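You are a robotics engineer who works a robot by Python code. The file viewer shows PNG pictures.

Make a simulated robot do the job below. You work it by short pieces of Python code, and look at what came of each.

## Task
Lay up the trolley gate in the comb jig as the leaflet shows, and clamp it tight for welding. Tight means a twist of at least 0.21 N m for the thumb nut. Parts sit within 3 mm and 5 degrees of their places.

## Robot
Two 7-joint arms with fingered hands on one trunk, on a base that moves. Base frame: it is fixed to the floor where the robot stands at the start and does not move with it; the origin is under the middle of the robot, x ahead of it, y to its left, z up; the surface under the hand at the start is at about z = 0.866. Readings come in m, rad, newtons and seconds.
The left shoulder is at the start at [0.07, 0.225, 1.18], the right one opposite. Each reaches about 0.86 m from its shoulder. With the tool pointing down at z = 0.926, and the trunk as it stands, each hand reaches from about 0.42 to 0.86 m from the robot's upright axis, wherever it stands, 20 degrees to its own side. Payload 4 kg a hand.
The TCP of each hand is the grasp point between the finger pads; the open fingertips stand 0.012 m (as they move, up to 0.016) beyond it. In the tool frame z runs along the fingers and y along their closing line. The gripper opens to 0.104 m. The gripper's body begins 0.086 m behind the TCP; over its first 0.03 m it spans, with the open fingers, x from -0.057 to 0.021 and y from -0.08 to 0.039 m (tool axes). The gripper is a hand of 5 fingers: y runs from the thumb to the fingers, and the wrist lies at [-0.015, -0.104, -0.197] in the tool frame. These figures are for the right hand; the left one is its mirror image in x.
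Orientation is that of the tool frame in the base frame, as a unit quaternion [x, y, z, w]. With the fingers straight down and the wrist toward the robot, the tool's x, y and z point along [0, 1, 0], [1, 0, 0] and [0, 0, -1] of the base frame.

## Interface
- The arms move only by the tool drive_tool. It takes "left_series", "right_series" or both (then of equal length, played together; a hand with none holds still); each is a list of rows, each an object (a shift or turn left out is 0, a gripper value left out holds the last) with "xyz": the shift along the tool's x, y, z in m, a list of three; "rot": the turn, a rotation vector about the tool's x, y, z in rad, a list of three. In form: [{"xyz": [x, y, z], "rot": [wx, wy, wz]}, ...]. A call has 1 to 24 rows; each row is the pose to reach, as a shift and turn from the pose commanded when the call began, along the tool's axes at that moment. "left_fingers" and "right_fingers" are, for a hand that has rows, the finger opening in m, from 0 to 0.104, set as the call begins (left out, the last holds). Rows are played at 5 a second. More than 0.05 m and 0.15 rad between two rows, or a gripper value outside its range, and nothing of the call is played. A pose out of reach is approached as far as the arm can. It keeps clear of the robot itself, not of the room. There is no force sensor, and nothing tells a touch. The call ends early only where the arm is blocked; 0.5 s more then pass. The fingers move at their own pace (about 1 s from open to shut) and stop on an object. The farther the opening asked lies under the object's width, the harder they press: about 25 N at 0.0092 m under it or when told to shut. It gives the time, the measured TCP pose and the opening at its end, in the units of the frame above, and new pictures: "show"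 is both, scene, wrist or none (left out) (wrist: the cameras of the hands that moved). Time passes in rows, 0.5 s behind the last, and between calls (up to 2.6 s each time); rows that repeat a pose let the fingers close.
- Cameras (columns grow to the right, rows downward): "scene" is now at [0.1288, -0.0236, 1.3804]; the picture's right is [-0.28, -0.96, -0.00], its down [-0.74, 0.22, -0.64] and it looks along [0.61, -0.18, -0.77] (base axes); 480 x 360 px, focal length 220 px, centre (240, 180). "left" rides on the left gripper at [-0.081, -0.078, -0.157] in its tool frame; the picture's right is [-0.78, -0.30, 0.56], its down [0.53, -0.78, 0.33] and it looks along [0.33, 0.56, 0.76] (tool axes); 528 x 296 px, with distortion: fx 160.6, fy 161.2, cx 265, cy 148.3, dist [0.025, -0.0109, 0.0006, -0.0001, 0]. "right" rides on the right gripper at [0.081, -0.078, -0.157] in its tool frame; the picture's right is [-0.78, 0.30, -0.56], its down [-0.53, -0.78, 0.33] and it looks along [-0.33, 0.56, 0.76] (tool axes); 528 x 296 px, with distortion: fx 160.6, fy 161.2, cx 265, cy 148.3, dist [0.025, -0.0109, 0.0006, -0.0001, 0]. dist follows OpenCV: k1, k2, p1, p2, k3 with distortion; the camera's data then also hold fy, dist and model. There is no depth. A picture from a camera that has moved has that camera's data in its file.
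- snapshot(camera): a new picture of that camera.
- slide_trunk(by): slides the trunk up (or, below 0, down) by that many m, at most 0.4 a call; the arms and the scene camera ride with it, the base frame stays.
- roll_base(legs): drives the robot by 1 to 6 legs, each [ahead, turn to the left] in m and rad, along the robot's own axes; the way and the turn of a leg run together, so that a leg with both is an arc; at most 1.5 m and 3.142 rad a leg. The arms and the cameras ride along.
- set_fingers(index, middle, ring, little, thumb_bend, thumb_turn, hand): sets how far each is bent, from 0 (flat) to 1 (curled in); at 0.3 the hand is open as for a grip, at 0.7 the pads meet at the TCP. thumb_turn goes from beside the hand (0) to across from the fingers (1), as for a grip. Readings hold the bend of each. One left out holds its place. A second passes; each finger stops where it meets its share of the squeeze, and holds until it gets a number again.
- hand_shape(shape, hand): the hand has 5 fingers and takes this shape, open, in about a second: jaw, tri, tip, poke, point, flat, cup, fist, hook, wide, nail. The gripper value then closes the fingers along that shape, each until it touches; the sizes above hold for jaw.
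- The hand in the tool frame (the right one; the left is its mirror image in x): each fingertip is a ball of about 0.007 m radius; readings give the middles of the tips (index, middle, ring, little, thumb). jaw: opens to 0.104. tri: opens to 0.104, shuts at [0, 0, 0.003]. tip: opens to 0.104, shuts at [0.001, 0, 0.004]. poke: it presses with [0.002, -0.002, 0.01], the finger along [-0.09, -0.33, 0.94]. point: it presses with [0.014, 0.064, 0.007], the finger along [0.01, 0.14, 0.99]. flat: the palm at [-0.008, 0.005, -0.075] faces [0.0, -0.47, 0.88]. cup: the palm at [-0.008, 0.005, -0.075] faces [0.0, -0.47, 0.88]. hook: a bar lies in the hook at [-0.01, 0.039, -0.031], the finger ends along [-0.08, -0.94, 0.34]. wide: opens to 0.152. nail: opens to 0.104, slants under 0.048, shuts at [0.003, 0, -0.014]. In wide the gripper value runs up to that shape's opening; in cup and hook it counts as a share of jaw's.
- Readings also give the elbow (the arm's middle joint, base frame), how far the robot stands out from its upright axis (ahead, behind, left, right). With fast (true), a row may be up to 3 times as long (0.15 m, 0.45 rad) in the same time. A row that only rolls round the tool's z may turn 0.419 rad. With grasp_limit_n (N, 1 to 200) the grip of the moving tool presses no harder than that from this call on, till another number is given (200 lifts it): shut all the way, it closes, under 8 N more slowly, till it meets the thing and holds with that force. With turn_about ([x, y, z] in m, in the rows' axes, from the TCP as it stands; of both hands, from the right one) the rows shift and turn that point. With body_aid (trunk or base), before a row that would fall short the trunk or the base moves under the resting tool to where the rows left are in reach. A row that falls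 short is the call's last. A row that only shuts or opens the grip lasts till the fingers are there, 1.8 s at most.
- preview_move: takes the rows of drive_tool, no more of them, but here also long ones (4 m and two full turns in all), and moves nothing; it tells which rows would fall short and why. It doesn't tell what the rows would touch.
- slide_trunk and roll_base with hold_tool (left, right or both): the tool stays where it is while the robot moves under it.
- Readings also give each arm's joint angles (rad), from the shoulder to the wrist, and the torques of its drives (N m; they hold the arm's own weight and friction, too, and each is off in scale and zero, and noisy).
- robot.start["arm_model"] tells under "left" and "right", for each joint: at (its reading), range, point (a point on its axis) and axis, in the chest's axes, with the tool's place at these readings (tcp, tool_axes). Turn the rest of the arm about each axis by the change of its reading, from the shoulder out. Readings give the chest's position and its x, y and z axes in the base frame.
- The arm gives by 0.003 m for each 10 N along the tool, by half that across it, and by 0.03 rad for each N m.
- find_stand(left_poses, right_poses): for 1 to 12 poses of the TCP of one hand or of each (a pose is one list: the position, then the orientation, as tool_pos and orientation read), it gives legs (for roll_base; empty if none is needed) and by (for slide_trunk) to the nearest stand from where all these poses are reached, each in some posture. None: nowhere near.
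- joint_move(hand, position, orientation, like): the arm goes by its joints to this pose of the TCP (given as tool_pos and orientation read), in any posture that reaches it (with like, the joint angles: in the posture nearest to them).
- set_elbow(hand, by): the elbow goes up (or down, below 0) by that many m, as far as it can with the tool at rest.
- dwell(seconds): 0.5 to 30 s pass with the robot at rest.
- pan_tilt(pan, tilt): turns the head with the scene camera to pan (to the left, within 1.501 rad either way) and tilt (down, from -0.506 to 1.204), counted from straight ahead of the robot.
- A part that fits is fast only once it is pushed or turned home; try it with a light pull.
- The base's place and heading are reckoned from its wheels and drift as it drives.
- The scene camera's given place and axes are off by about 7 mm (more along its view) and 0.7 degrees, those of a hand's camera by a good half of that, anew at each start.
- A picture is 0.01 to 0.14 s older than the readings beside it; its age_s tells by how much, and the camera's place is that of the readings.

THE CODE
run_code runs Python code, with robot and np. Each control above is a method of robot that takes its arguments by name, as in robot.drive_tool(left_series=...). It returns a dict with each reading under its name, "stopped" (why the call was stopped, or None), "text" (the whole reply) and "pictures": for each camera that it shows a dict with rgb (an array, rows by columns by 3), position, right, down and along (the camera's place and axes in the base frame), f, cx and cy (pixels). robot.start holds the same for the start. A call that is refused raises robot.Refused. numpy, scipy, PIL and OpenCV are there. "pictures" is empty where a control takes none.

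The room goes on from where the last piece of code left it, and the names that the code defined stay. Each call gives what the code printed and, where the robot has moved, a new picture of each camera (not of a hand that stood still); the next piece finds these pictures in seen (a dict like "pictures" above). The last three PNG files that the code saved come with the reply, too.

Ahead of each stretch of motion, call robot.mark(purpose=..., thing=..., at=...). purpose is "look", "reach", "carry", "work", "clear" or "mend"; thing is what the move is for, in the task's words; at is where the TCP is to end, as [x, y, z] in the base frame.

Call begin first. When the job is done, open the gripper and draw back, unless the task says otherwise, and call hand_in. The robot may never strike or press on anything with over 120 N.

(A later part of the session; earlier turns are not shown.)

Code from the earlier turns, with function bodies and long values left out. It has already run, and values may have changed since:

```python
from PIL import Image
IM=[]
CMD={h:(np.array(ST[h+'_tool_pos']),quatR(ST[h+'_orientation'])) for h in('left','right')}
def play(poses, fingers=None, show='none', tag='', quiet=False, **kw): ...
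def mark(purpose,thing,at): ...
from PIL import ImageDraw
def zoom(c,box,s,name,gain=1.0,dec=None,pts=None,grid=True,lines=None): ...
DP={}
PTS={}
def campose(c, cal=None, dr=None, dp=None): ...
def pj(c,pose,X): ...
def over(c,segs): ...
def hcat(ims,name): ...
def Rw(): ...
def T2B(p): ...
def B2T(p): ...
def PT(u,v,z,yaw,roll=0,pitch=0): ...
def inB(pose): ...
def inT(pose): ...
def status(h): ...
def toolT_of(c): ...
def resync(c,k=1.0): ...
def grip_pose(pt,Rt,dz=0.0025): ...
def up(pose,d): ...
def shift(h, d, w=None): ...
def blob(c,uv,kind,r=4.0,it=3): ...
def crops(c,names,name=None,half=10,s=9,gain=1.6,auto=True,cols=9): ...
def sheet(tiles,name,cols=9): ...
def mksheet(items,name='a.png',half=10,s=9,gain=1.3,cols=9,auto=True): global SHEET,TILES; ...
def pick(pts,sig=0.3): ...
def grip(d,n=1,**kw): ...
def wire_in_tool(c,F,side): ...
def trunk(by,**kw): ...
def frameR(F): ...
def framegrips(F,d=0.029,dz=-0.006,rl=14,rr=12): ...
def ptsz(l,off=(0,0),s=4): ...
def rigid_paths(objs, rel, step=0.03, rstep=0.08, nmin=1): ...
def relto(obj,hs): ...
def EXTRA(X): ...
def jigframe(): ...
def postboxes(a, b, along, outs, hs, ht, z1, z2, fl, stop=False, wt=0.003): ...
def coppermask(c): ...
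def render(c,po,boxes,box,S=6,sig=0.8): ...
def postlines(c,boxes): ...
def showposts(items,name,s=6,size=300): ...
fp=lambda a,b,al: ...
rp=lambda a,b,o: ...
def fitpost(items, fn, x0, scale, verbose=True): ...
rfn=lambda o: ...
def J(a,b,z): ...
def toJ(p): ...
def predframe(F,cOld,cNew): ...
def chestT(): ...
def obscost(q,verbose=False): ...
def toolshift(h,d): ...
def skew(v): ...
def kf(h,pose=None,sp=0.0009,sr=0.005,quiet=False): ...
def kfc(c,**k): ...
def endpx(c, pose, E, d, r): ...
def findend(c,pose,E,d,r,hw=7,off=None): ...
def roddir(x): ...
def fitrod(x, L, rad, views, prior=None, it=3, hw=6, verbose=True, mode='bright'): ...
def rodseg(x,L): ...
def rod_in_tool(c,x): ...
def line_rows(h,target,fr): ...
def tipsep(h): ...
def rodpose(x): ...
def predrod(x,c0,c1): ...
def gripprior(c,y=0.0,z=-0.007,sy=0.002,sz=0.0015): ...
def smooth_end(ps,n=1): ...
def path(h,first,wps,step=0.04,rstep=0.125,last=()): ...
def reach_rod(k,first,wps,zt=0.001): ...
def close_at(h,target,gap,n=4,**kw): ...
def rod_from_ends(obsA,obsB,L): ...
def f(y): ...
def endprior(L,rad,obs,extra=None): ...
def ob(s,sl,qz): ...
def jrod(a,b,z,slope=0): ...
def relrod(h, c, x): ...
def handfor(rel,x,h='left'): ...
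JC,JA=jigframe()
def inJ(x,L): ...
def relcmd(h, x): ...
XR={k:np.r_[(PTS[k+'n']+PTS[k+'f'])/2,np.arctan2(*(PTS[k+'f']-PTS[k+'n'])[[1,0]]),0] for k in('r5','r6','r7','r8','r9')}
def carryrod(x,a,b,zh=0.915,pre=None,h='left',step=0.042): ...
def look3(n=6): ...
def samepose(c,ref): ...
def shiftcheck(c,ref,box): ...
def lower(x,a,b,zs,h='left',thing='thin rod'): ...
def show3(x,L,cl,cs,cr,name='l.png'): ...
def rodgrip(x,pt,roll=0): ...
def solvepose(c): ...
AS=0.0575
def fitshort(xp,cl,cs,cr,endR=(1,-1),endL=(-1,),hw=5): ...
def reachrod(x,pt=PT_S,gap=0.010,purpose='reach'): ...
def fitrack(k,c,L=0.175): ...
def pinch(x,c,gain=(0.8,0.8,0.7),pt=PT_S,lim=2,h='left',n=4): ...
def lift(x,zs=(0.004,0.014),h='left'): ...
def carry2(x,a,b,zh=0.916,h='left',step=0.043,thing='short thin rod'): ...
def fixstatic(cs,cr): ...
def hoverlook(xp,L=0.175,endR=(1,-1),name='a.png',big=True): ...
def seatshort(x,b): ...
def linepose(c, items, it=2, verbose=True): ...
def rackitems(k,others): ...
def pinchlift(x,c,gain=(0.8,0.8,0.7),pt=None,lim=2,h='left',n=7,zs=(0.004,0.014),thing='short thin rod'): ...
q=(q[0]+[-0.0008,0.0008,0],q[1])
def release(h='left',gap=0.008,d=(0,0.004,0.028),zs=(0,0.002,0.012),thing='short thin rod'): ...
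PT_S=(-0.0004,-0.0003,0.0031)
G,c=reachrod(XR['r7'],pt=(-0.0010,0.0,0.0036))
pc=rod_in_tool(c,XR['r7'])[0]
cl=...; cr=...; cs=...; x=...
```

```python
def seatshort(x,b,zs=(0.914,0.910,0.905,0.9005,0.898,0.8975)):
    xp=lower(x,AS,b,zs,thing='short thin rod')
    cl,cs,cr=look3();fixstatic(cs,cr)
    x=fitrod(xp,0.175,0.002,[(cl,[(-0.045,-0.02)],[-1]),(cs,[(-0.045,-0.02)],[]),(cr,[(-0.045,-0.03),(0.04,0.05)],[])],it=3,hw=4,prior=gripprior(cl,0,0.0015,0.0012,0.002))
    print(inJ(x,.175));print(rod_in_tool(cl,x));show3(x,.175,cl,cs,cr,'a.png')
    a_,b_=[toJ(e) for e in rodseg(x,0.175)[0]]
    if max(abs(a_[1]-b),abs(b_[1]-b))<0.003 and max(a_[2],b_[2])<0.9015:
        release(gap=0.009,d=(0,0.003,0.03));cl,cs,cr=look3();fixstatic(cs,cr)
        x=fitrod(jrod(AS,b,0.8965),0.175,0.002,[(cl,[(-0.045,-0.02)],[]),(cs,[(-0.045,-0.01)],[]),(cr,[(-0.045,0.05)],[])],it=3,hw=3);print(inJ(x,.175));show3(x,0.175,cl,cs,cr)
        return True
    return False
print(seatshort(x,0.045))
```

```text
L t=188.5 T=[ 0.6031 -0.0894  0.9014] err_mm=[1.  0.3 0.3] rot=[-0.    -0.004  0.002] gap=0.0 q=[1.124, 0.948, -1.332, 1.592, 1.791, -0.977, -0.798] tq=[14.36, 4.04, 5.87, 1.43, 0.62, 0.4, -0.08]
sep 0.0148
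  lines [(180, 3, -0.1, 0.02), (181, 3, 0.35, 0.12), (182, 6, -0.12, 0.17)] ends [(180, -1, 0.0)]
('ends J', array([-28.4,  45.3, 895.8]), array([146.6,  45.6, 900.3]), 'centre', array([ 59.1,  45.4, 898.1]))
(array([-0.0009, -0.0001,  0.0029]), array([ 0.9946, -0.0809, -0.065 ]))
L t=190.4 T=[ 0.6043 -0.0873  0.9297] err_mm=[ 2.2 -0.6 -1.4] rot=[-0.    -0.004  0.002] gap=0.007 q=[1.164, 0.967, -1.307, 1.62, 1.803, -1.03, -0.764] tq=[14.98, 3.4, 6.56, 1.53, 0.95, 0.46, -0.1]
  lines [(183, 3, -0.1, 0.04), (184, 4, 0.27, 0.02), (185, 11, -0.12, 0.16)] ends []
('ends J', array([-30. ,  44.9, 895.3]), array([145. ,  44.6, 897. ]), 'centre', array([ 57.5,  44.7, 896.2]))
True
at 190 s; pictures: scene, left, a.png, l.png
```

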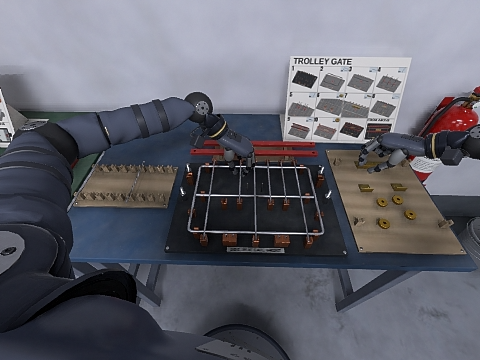

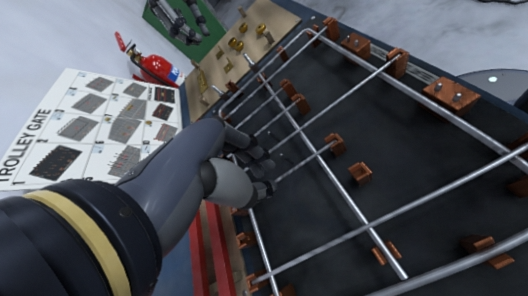

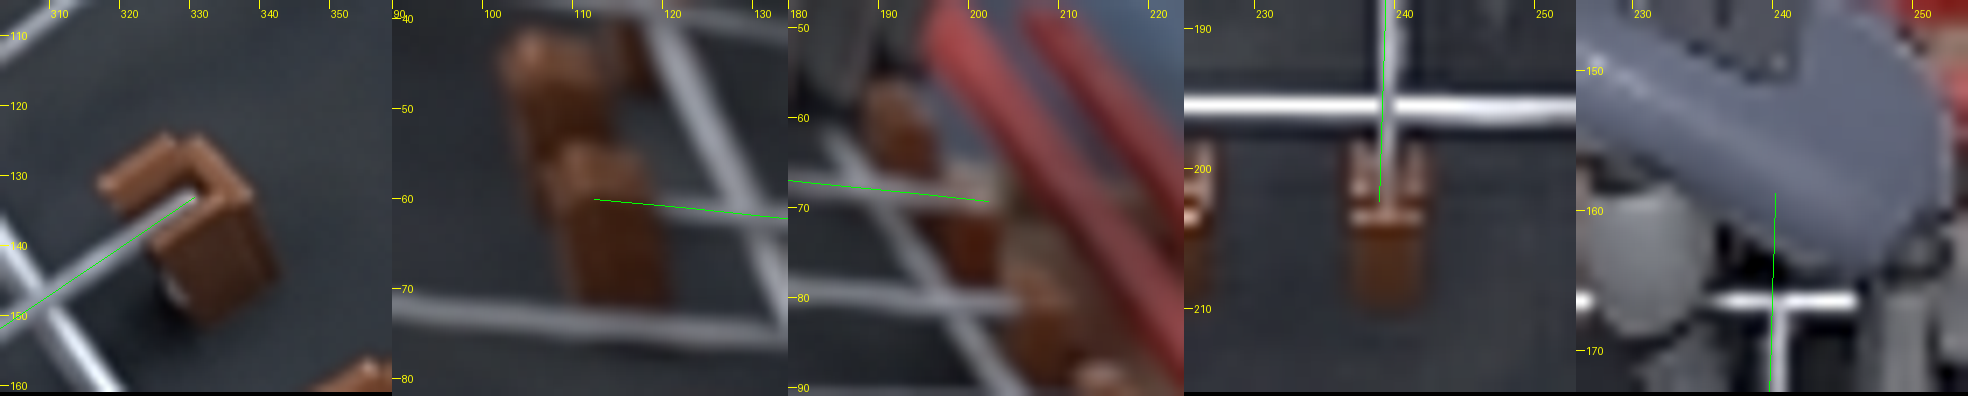

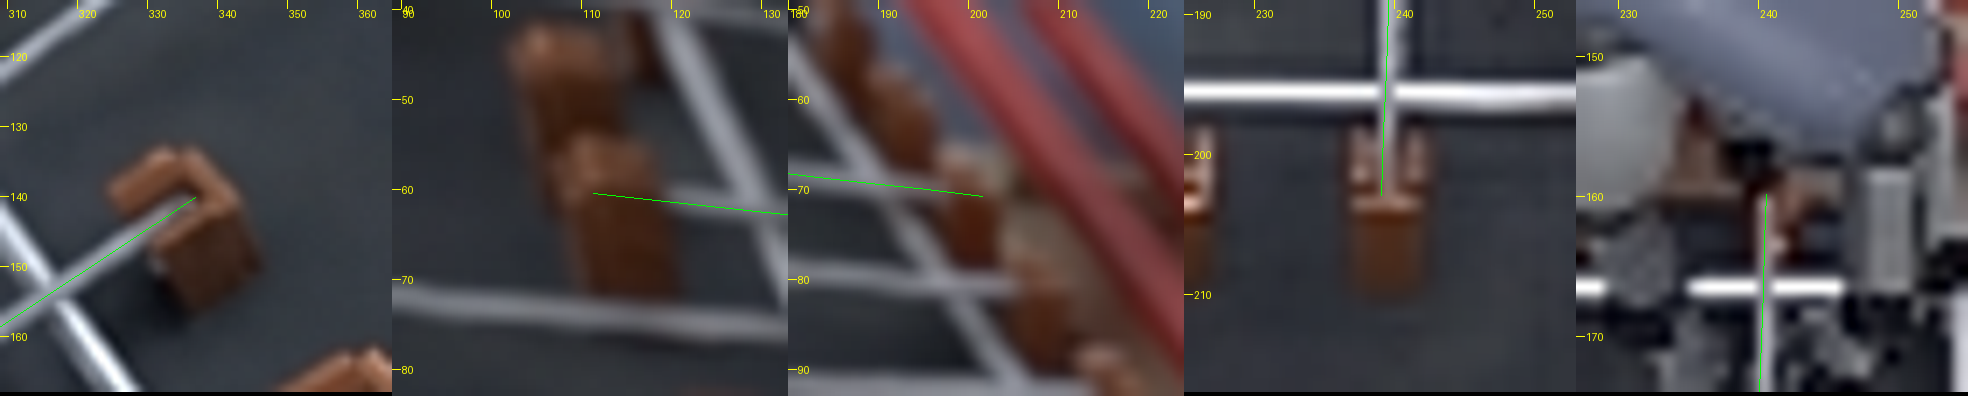

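```python
G,c=reachrod(XR['r6'],pt=(-0.0006,0.0,0.0040))
linepose(c,[(XR['r6'],0.175,0.002,[(-0.055,-0.02)],[-1,1])]);print(rod_in_tool(c,XR['r6']),toolT_of(c)[0],inT(CMD['left'])[0])
zoom(c,(200,110,400,270),5,'q.png',lines=over(c,sum([rodseg(XR[k],0.175) for k in('r6',)],[])))
pc=rod_in_tool(c,XR['r6'])[0]
if np.abs(pc-PT_S).max()<0.003:
    y,z,c2=pinchlift(XR['r6'],c,gain=(0.6,0.7,0.4))
    if 0.0135<tipsep('left')<0.0175 and abs(rod_in_tool(c2,z)[0][2]-0.002)<0.0045:
        xp=carry2(y,AS,0.09)
        x,cl,cs,cr=hoverlook(xp)
```

```text
L t=193.2 T=[0.6065 0.2483 0.8869] err_mm=[1.2 0.8 0.2] rot=[-0.001  0.006 -0.002] gap=0.0074 q=[0.869, 1.489, -1.264, 1.309, 2.327, -1.182, -1.641] tq=[8.16, 10.53, 5.54, -0.11, 1.0, -0.1, -0.03]
12
(array([-0.0014,  0.0006,  0.0041]), array([ 0.9989,  0.0084, -0.0452]))
dp [ 0.3 -0.5  0.5 -1.3 -0.9  0.1] n [4] 2 rms 0.31
(array([-0.0018, -0.0002,  0.0048]), array([ 0.999 ,  0.0086, -0.0442])) [0.6066 0.2474 0.8874] [0.6053 0.2475 0.8867]
corr [-0.8  0.1  0.7]
L t=195.4 T=[0.6045 0.2487 0.8992] err_mm=[-0.   1.2 -0.8] rot=[-0.001  0.002 -0.004] gap=0.0001 q=[0.88, 1.511, -1.25, 1.332, 2.318, -1.199, -1.62] tq=[8.42, 10.39, 5.71, -0.2, 1.07, -0.14, -0.08]
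sep 0.016
  lines [(187, 5, 0.04, 0.09)] ends [(187, -1, -0.0)]
[ 0.6038  0.2494  0.8972 -0.0023 -0.0023] (array([-0.0008, -0.0005,  0.0018]), array([ 0.9992,  0.003 , -0.0399]))
L t=198.2 T=[ 0.601  -0.0453  0.9196] err_mm=[ 0.2 -0.3  0.3] rot=[ 0.002 -0.002  0.003] gap=0.0001 q=[1.103, 1.093, -1.293, 1.693, 1.796, -0.962, -0.742] tq=[13.1, 5.4, 6.4, 2.02, 0.93, 0.57, -0.11]
11 sep 0.016
  lines [(188, 6, -0.13, 0.05), (189, 6, 0.43, 0.13), (190, 9, -0.26, 0.27)] ends [(188, -1, -0.16), (190, 1, 0.13), (190, -1, 0.49)]
('ends J', array([-30.7,  88.6, 915. ]), array([144.3,  90.7, 916.2]), 'centre', array([ 56.8,  89.7, 915.6]))
(array([-0.0007,  0.    ,  0.0031]), array([ 0.999 ,  0.0014, -0.0453]))
at 198 s; pictures: scene, left, p.png, a.png, l.png
```

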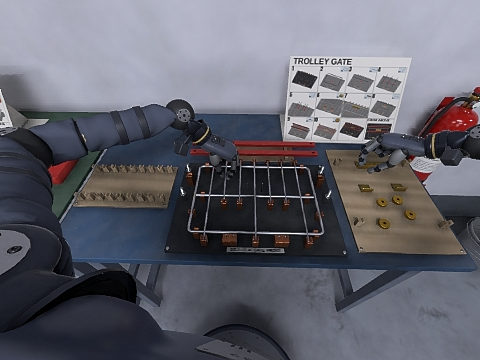

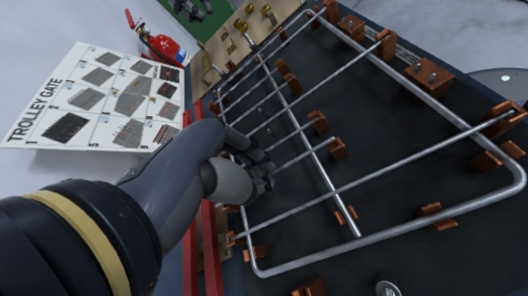

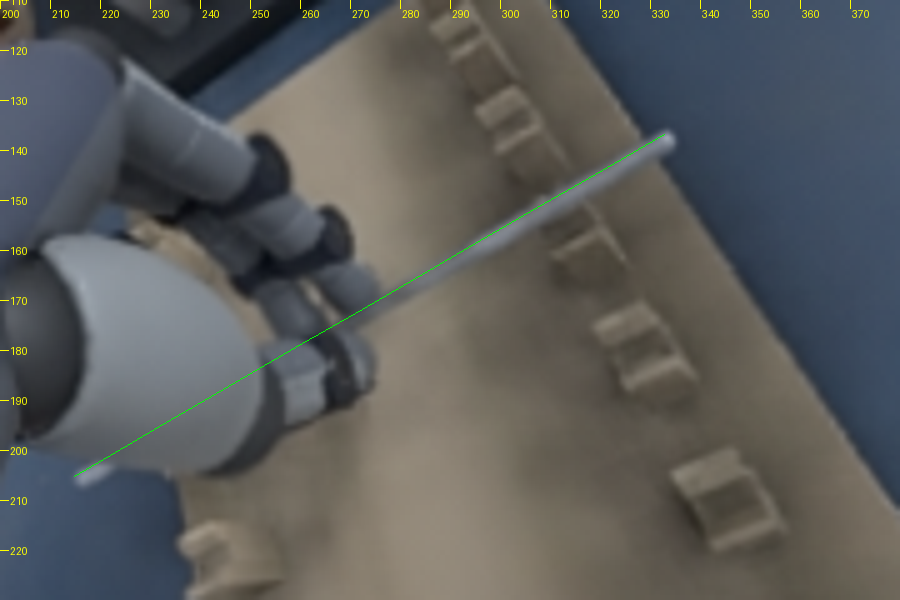

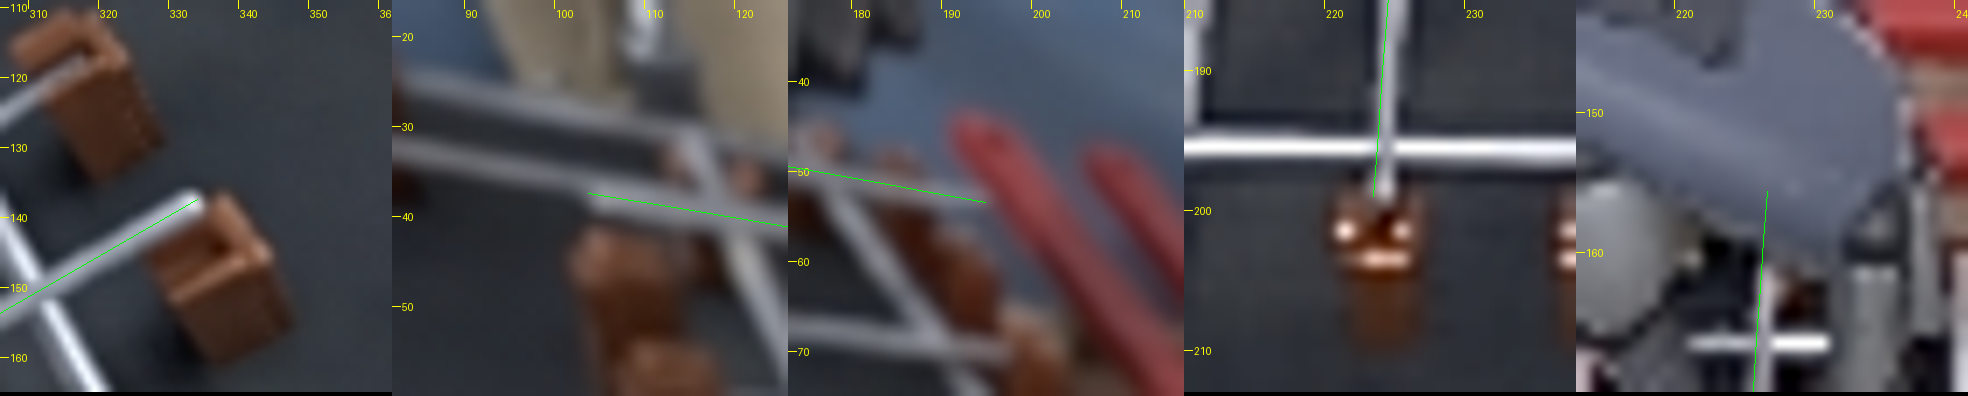

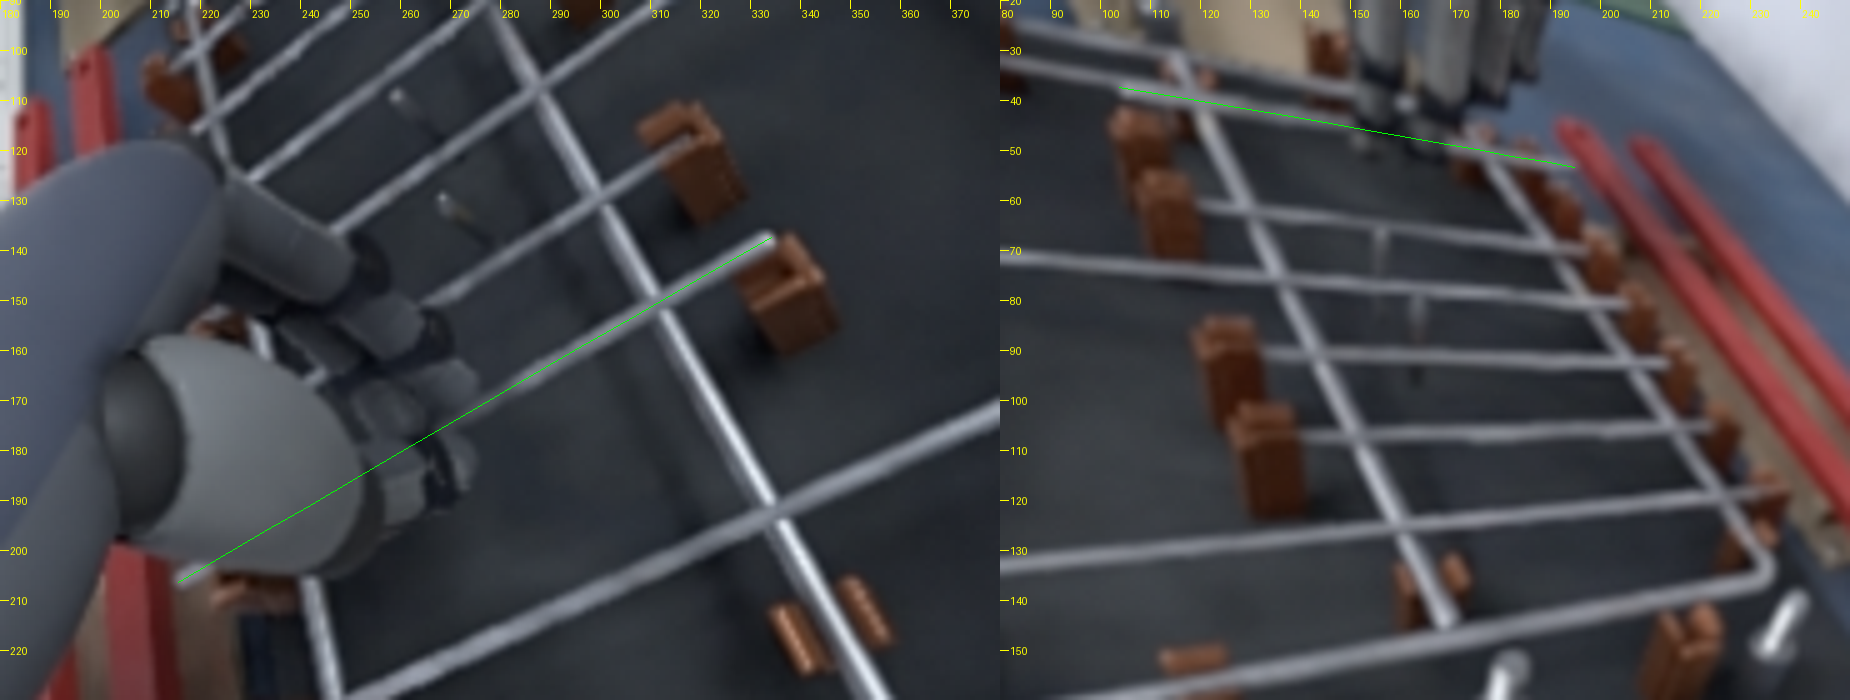

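```python
print(seatshort(x,0.09,zs=(0.912,0.906,0.9005,0.898,0.8972)))
```

```text
L t=199.6 T=[ 0.602  -0.0443  0.8999] err_mm=[ 0.4  0.4 -1. ] rot=[0.001 0.001 0.001] gap=0.0001 q=[1.07, 1.073, -1.297, 1.658, 1.805, -0.949, -0.789] tq=[13.46, 5.59, 6.15, 2.05, 0.77, 0.64, -0.02]
sep 0.016
  lines [(191, 3, -0.1, 0.03), (192, 3, 0.7, 0.0), (193, 6, -0.12, 0.14)] ends [(191, -1, -0.0)]
('ends J', array([-30.5,  90.2, 896.7]), array([144.5,  91. , 896.2]), 'centre', array([ 57. ,  90.6, 896.5]))
(array([-0.0006,  0.    ,  0.0033]), array([ 0.999 , -0.0059, -0.0444]))
L t=201.4 T=[ 0.6029 -0.0427  0.9315] err_mm=[ 1.4 -1.   0.6] rot=[-0.001 -0.001  0.003] gap=0.0078 q=[1.157, 1.103, -1.318, 1.691, 1.838, -0.993, -0.756] tq=[13.46, 4.05, 6.37, 1.28, 0.9, 0.43, -0.07]
  lines [(194, 3, 0.03, 0.02), (195, 4, -0.06, 0.04), (196, 11, 0.0, 0.09)] ends []
('ends J', array([-30. ,  89.5, 896.9]), array([145. ,  90.3, 895.4]), 'centre', array([ 57.5,  89.9, 896.2]))
True
at 201 s; pictures: scene, left, a.png, l.png
```

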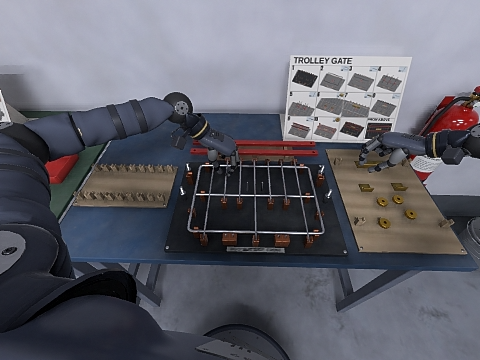

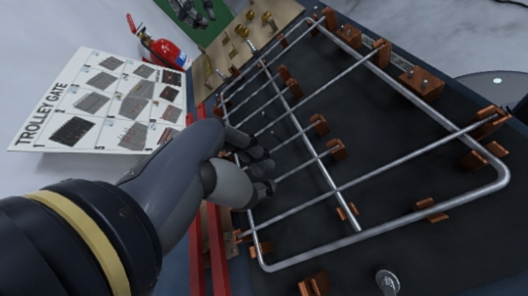

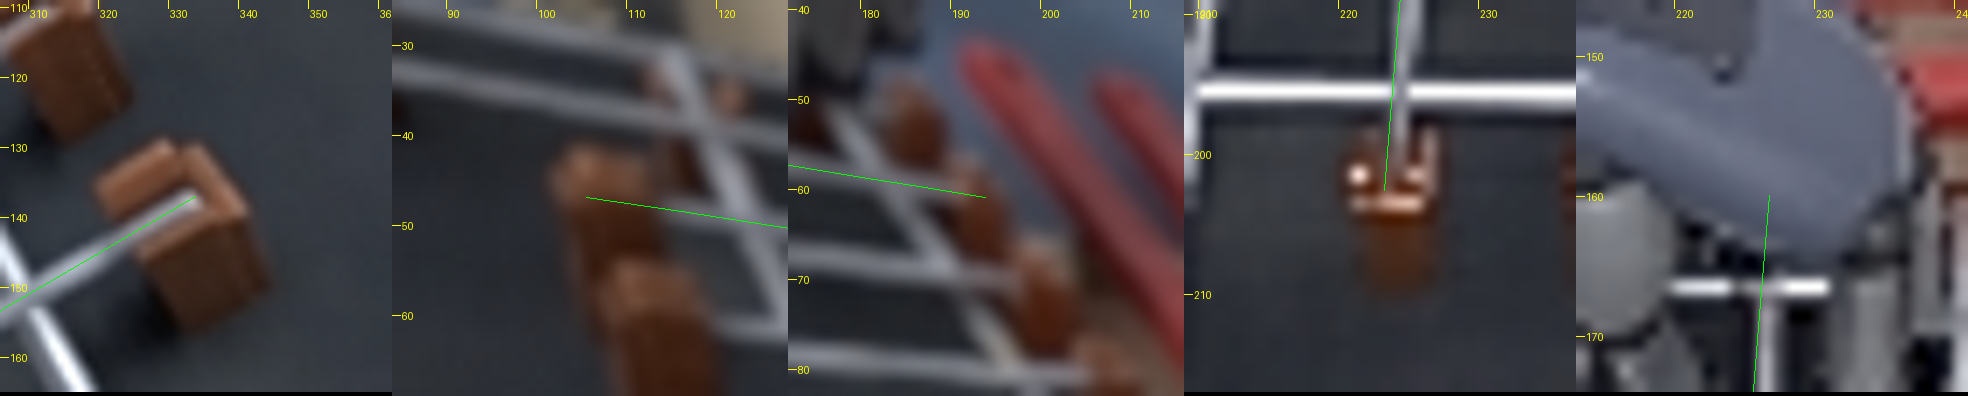

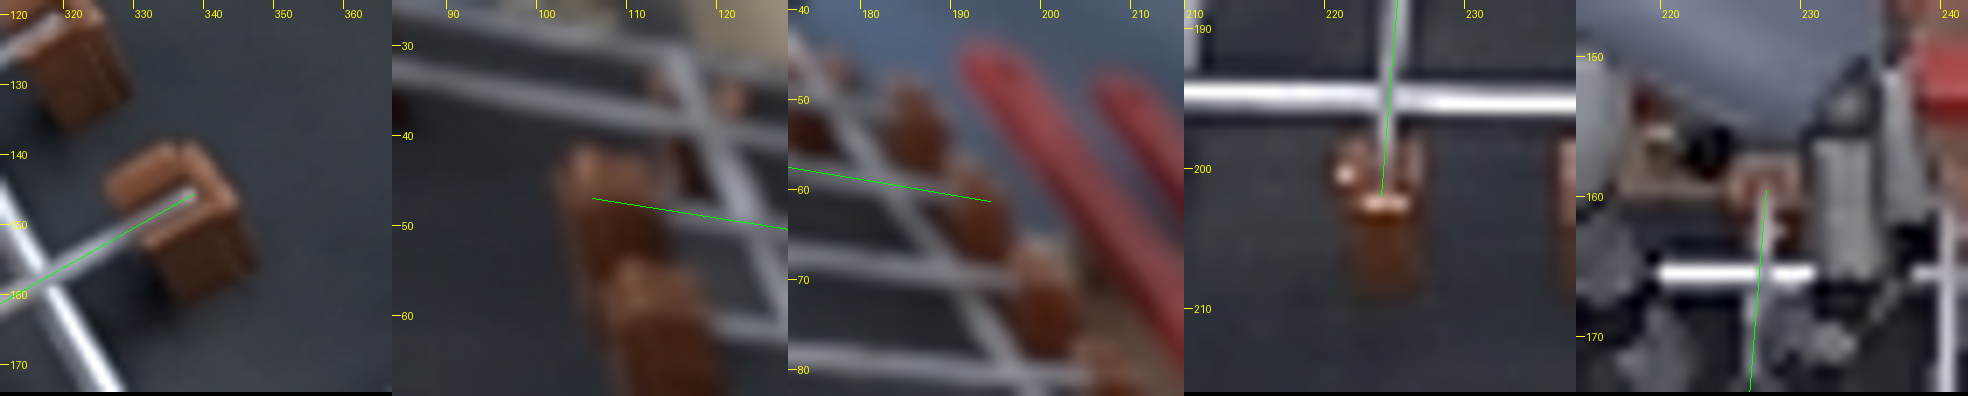

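```python
cl,cs,cr=look3(10);fixstatic(cs,cr)
mksheet([(cl,'stFL t1 t2 t3 t4 stFR stBR hAR pinL pinR n4 n1')],'a.png',half=9,s=9,cols=12)
zoom(cl,(170,0,528,296),4,'l.png',gain=1.2)
zoom(cr,(200,170,370,296),9,'r.png',gain=1.3,dec=None)
```

```text
at 201 s; pictures: a.png, l.png, r.png
```

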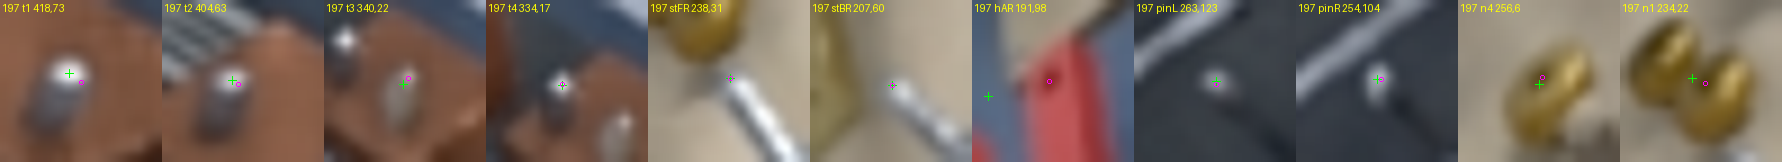

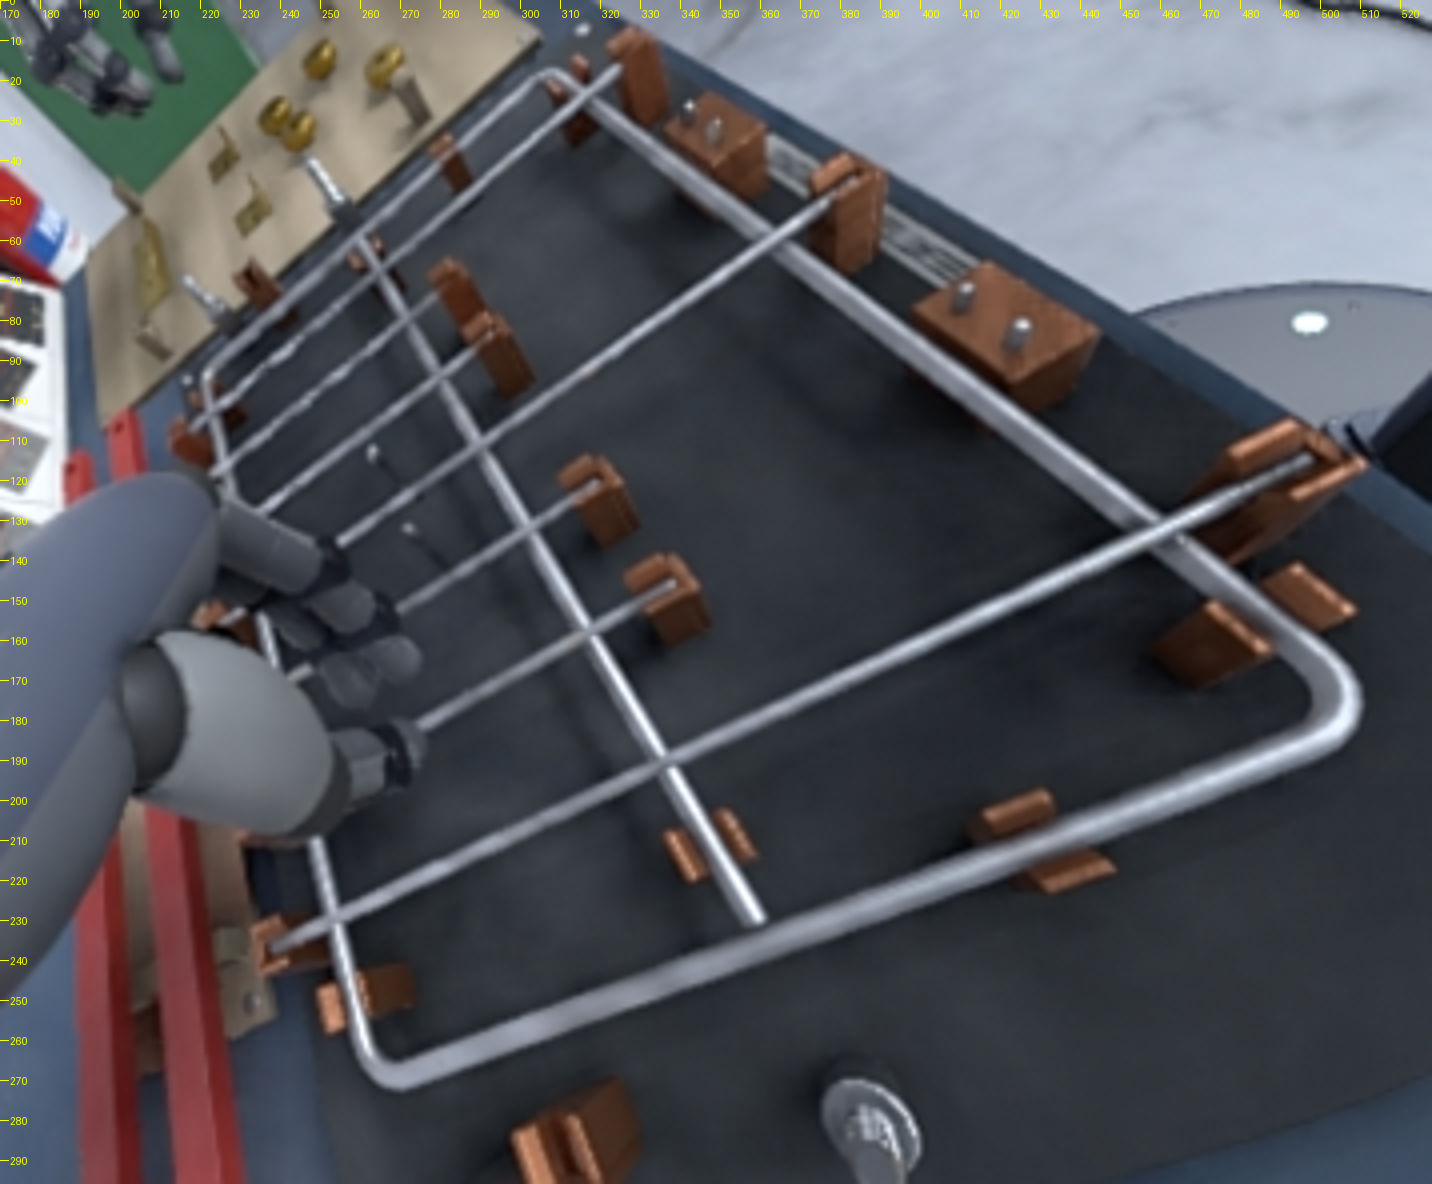

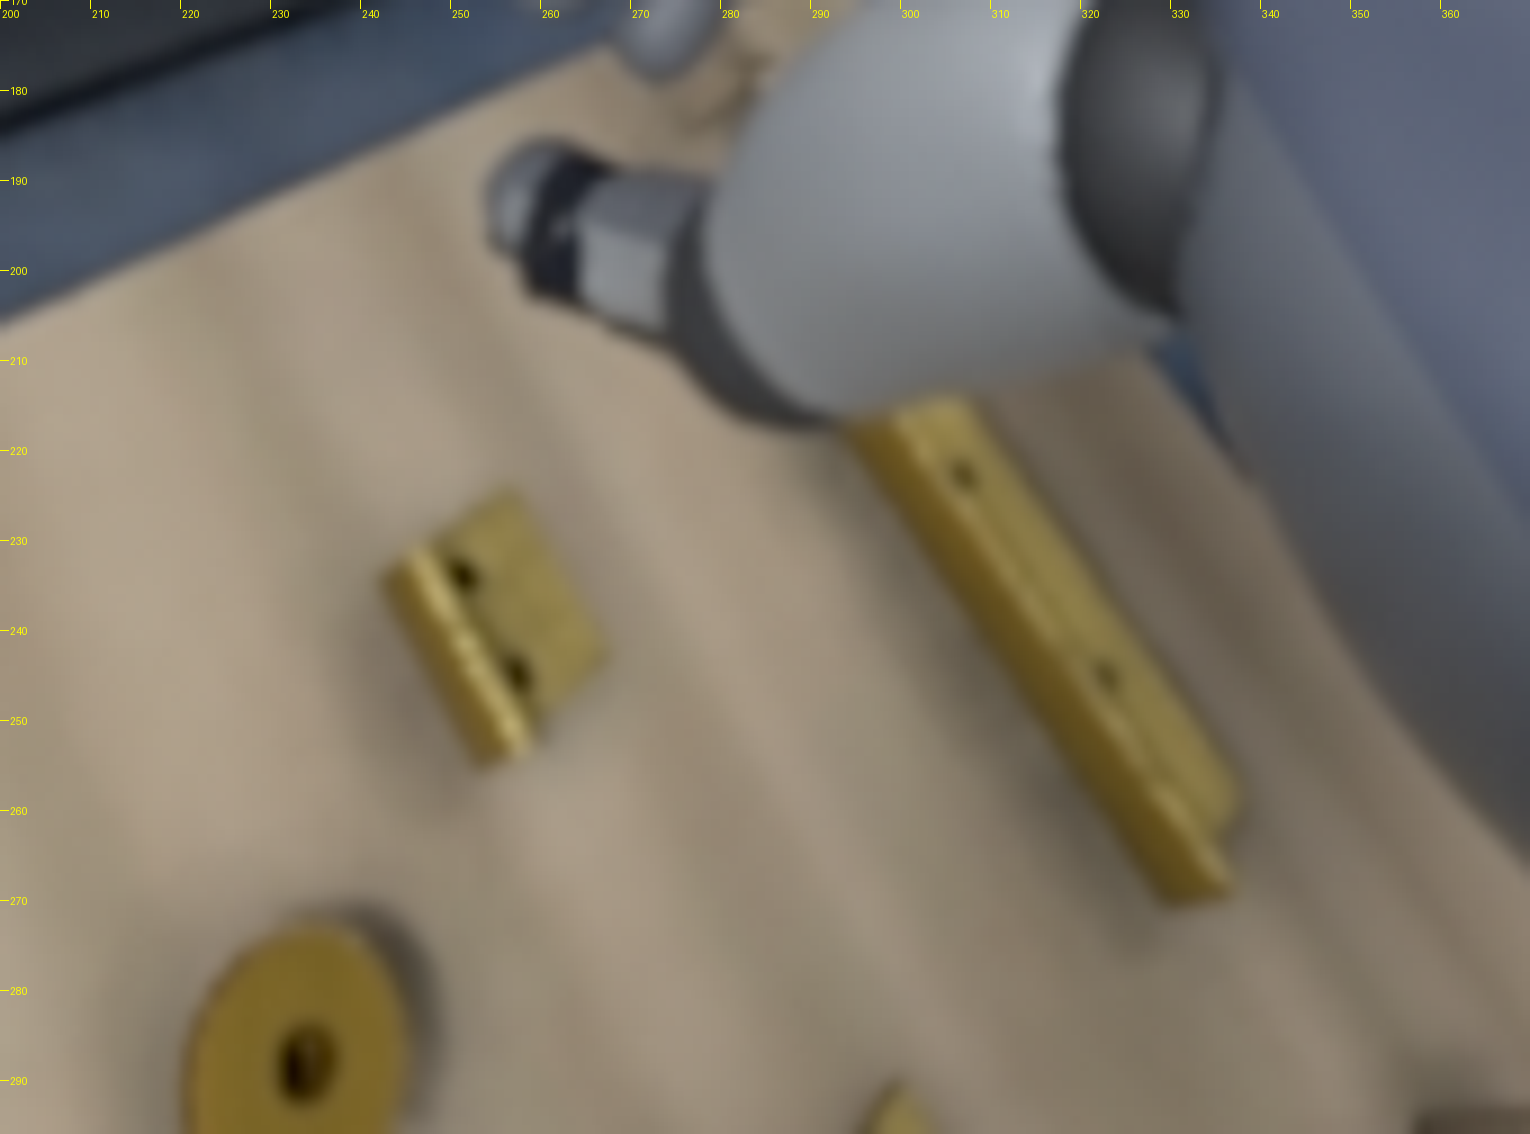

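```python
pick([(68,77),(232,81),(405,82),(562,84),(730,81),(893,85),(1049,80),(1216,82),(1378,77)],0.4);solvepose(cl)
def checkrods(views,hw=3):
    out={}
    for b in(-0.135,-0.09,-0.045,0,0.045,0.09,0.135):
        L=0.29 if abs(b)in(0,0.135) else 0.175;a=0 if L>0.2 else AS
        segs=[(-0.11,-0.015),(0.015,0.11)] if L>0.2 else [(-0.045,0.05)]
        x=fitrod(jrod(a,b,0.8965),L,0.002,[(c,segs,[]) for c in views],it=2,hw=hw,verbose=False);out[b]=x
        e=[np.round(toJ(q)*1000,1) for q in rodseg(x,L)[0]];print(b,e[0][1:],e[1][1:])
    return out
o=checkrods([cl,cs,cr])
x=fitrod(np.r_[J(0,0,0.891),np.radians(90+JA),0],0.35,0.003,[(cl,[(-0.13,0.145)],[1]),(cs,[(-0.14,0.14)],[]),(cr,[(-0.14,0.14)],[-1])],it=2,hw=3);print(inJ(x,0.35))
print([(c['id'],c['cam'],c['tag'],c['stand'],'avg' in c) for c in IM[:60]])
```

```text
197 dp [ 0.1  1.1  0.2 -0.4  0.2 -0.7] res [[0.6, 0.3], [-0.1, 0.1], [-0.1, -0.4], [-0.3, 0.1], [0.0, -0.2], [-0.0, 0.0], [0.1, 0.1], [-0.1, -0.0], [0.2, 0.0]]
-0.135 [-134.7  896.4] [-134.6  896.2]
-0.09 [-90.1 896.6] [-90.6 895.9]
-0.045 [-45.1 896.2] [-46.  896.2]
0 [ -0.1 896.4] [ -0.2 896.1]
0.045 [ 45.1 896.2] [ 45.4 896.1]
0.09 [ 90.4 896.3] [ 89.9 895.6]
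0.135 [134.6 896. ] [134.7 895.4]
  lines [(197, 34, 0.26, 0.27), (198, 35, -0.02, 0.18), (199, 35, -0.14, 0.23)] ends [(197, 1, 0.05), (199, -1, 0.14)]
('ends J', array([  -1.7, -174. ,  894.8]), array([ -0.1, 175.9, 888.8]), 'centre', array([ -0.9,   0.9, 891.8]))
Traceback (most recent call last):
  File "code131", line 12, in <module>
    print([(c['id'],c['cam'],c['tag'],c['stand'],'avg' in c) for c in IM[:60]])
                                      ~^^^^^^^^^
KeyError: 'stand'
at 201 s; pictures: none, as the robot has not moved
```

```python
def views(X,maxd=0.42,cams=('left','right')):
    out=[]
    for c in IM:
        if c['cam'] not in cams: continue
        try: po=campose(c)
        except Exception: continue
        d=(X-po[0])@po[1]
        if d[2]<0.05: continue
        uv=pj(c,po,X)[0]
        if 8<uv[0]<c['rgb'].shape[1]-8 and 8<uv[1]<c['rgb'].shape[0]-8 and np.linalg.norm(d)<maxd: out.append((c['id'],c['cam'],'avg' in c,c['id'] in DP,round(float(np.linalg.norm(d)),2),np.round(po[0],2).tolist()))
    return out
seenpos=set()
for v in views(PTS['ta1'],0.45):
    k=tuple(v[-1])
    if k in seenpos and not v[3]: continue
    seenpos.add(k);print(v)
```

```text
(9, 'right', True, True, 0.33, [0.59, -0.37, 1.17])
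(16, 'left', True, True, 0.36, [0.77, -0.48, 1.17])
(17, 'right', True, True, 0.39, [0.35, -0.47, 1.16])
(18, 'left', True, True, 0.28, [0.8, -0.5, 1.06])
(19, 'right', True, True, 0.3, [0.37, -0.5, 1.05])
(20, 'left', True, True, 0.34, [0.8, -0.5, 1.13])
(21, 'right', True, True, 0.35, [0.37, -0.5, 1.13])
(23, 'right', True, False, 0.31, [0.36, -0.5, 1.05])
(25, 'left', True, False, 0.31, [0.8, -0.5, 1.09])
(26, 'right', True, False, 0.33, [0.36, -0.5, 1.08])
(28, 'left', True, False, 0.27, [0.8, -0.5, 1.05])
(29, 'right', True, False, 0.3, [0.36, -0.5, 1.04])
(34, 'left', True, False, 0.29, [0.82, -0.44, 1.06])
(36, 'left', True, False, 0.29, [0.81, -0.44, 1.06])
(38, 'left', True, False, 0.31, [0.82, -0.44, 1.09])
(39, 'right', True, False, 0.32, [0.37, -0.5, 1.08])
(46, 'left', True, True, 0.37, [0.74, -0.27, 1.13])
(47, 'right', True, True, 0.44, [0.3, -0.3, 1.12])
(49, 'left', True, False, 0.33, [0.74, -0.27, 1.07])
(50, 'right', True, False, 0.41, [0.3, -0.3, 1.05])
(51, 'left', True, False, 0.33, [0.74, -0.26, 1.07])
(52, 'right', True, False, 0.41, [0.3, -0.29, 1.05])
(53, 'left', True, False, 0.37, [0.74, -0.23, 1.1])
(54, 'right', True, False, 0.44, [0.3, -0.27, 1.09])
(70, 'right', True, True, 0.29, [0.47, -0.48, 1.12])
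(78, 'right', True, False, 0.29, [0.47, -0.49, 1.12])
(112, 'left', True, True, 0.39, [0.46, -0.19, 1.08])
(114, 'right', True, True, 0.29, [0.47, -0.48, 1.12])
(115, 'left', True, False, 0.38, [0.46, -0.19, 1.07])
(118, 'left', True, False, 0.4, [0.46, -0.19, 1.09])
(124, 'right', True, True, 0.29, [0.47, -0.48, 1.12])
(127, 'right', True, True, 0.29, [0.47, -0.48, 1.12])
(130, 'right', True, True, 0.29, [0.47, -0.48, 1.12])
(140, 'right', True, True, 0.29, [0.47, -0.48, 1.12])
(143, 'right', True, True, 0.29, [0.47, -0.48, 1.12])
(146, 'right', True, True, 0.29, [0.47, -0.48, 1.12])
(148, 'left', True, False, 0.41, [0.52, -0.14, 1.08])
(150, 'right', True, True, 0.29, [0.47, -0.48, 1.12])
(157, 'right', True, True, 0.29, [0.47, -0.48, 1.12])
(158, 'left', True, False, 0.4, [0.52, -0.14, 1.06])
(160, 'right', True, True, 0.29, [0.47, -0.48, 1.12])
(161, 'left', True, False, 0.42, [0.52, -0.14, 1.09])
(163, 'right', True, True, 0.29, [0.47, -0.48, 1.12])
(168, 'right', True, True, 0.29, [0.47, -0.48, 1.12])
(169, 'left', True, False, 0.44, [0.53, -0.1, 1.06])
(171, 'right', True, True, 0.29, [0.47, -0.48, 1.12])
(174, 'right', True, True, 0.29, [0.47, -0.48, 1.12])
(179, 'right', True, True, 0.29, [0.47, -0.48, 1.12])
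(182, 'right', True, True, 0.29, [0.47, -0.48, 1.12])
(185, 'right', True, True, 0.29, [0.47, -0.48, 1.12])
(190, 'right', True, True, 0.29, [0.47, -0.48, 1.12])
(193, 'right', True, True, 0.29, [0.47, -0.48, 1.12])
(196, 'right', True, True, 0.29, [0.47, -0.48, 1.12])
(199, 'right', True, True, 0.29, [0.47, -0.48, 1.12])
at 201 s; pictures: none, as the robot has not moved
```

```python
def around(c,X,r,px=480,lines=None,gain=1.3,dec=None,pts=None):
    po=campose(c);uv=pj(c,po,X)[0];d=((X-po[0])@po[1])[2];hw=int(np.ceil(r*c['f']/d));s=max(1,int(round(px/(2*hw))));x,y=uv.round().astype(int)
    I=zoom(c,(x-hw,y-hw,x+hw,y+hw),s,None,gain=gain,lines=lines,dec=dec,pts=pts);ImageDraw.Draw(I).text((4,I.size[1]-14),f"{c['id']} {c['cam']}",fill=(255,255,0));return I
def grid(T,name,cols=4):
    w=max(t.size[0] for t in T);h=max(t.size[1] for t in T);I=Image.new('RGB',(w*min(cols,len(T)),h*((len(T)+cols-1)//cols)))
    for i,t in enumerate(T): I.paste(t,(w*(i%cols),h*(i//cols)))
    I.save(name)
ids=[9,18,19,20,46,112,199,198]
Xa=(PTS['ta1']+PTS['ta2'])/2+[0,0,0.005];Xb=(PTS['tb1']+PTS['tb2'])/2+[0,0,0.005];Xp=(PTS['pl1']+PTS['pl2'])/2+[0,0,0.005]
grid([around(IM[i],Xa,0.035,440) for i in ids],'a.png')
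grid([around(IM[i],Xp,0.07,440) for i in ids],'b.png')
grid([around(IM[i],Xb,0.035,440) for i in ids],'c.png')
```

```text
at 201 s; pictures: a.png, b.png, c.png
```

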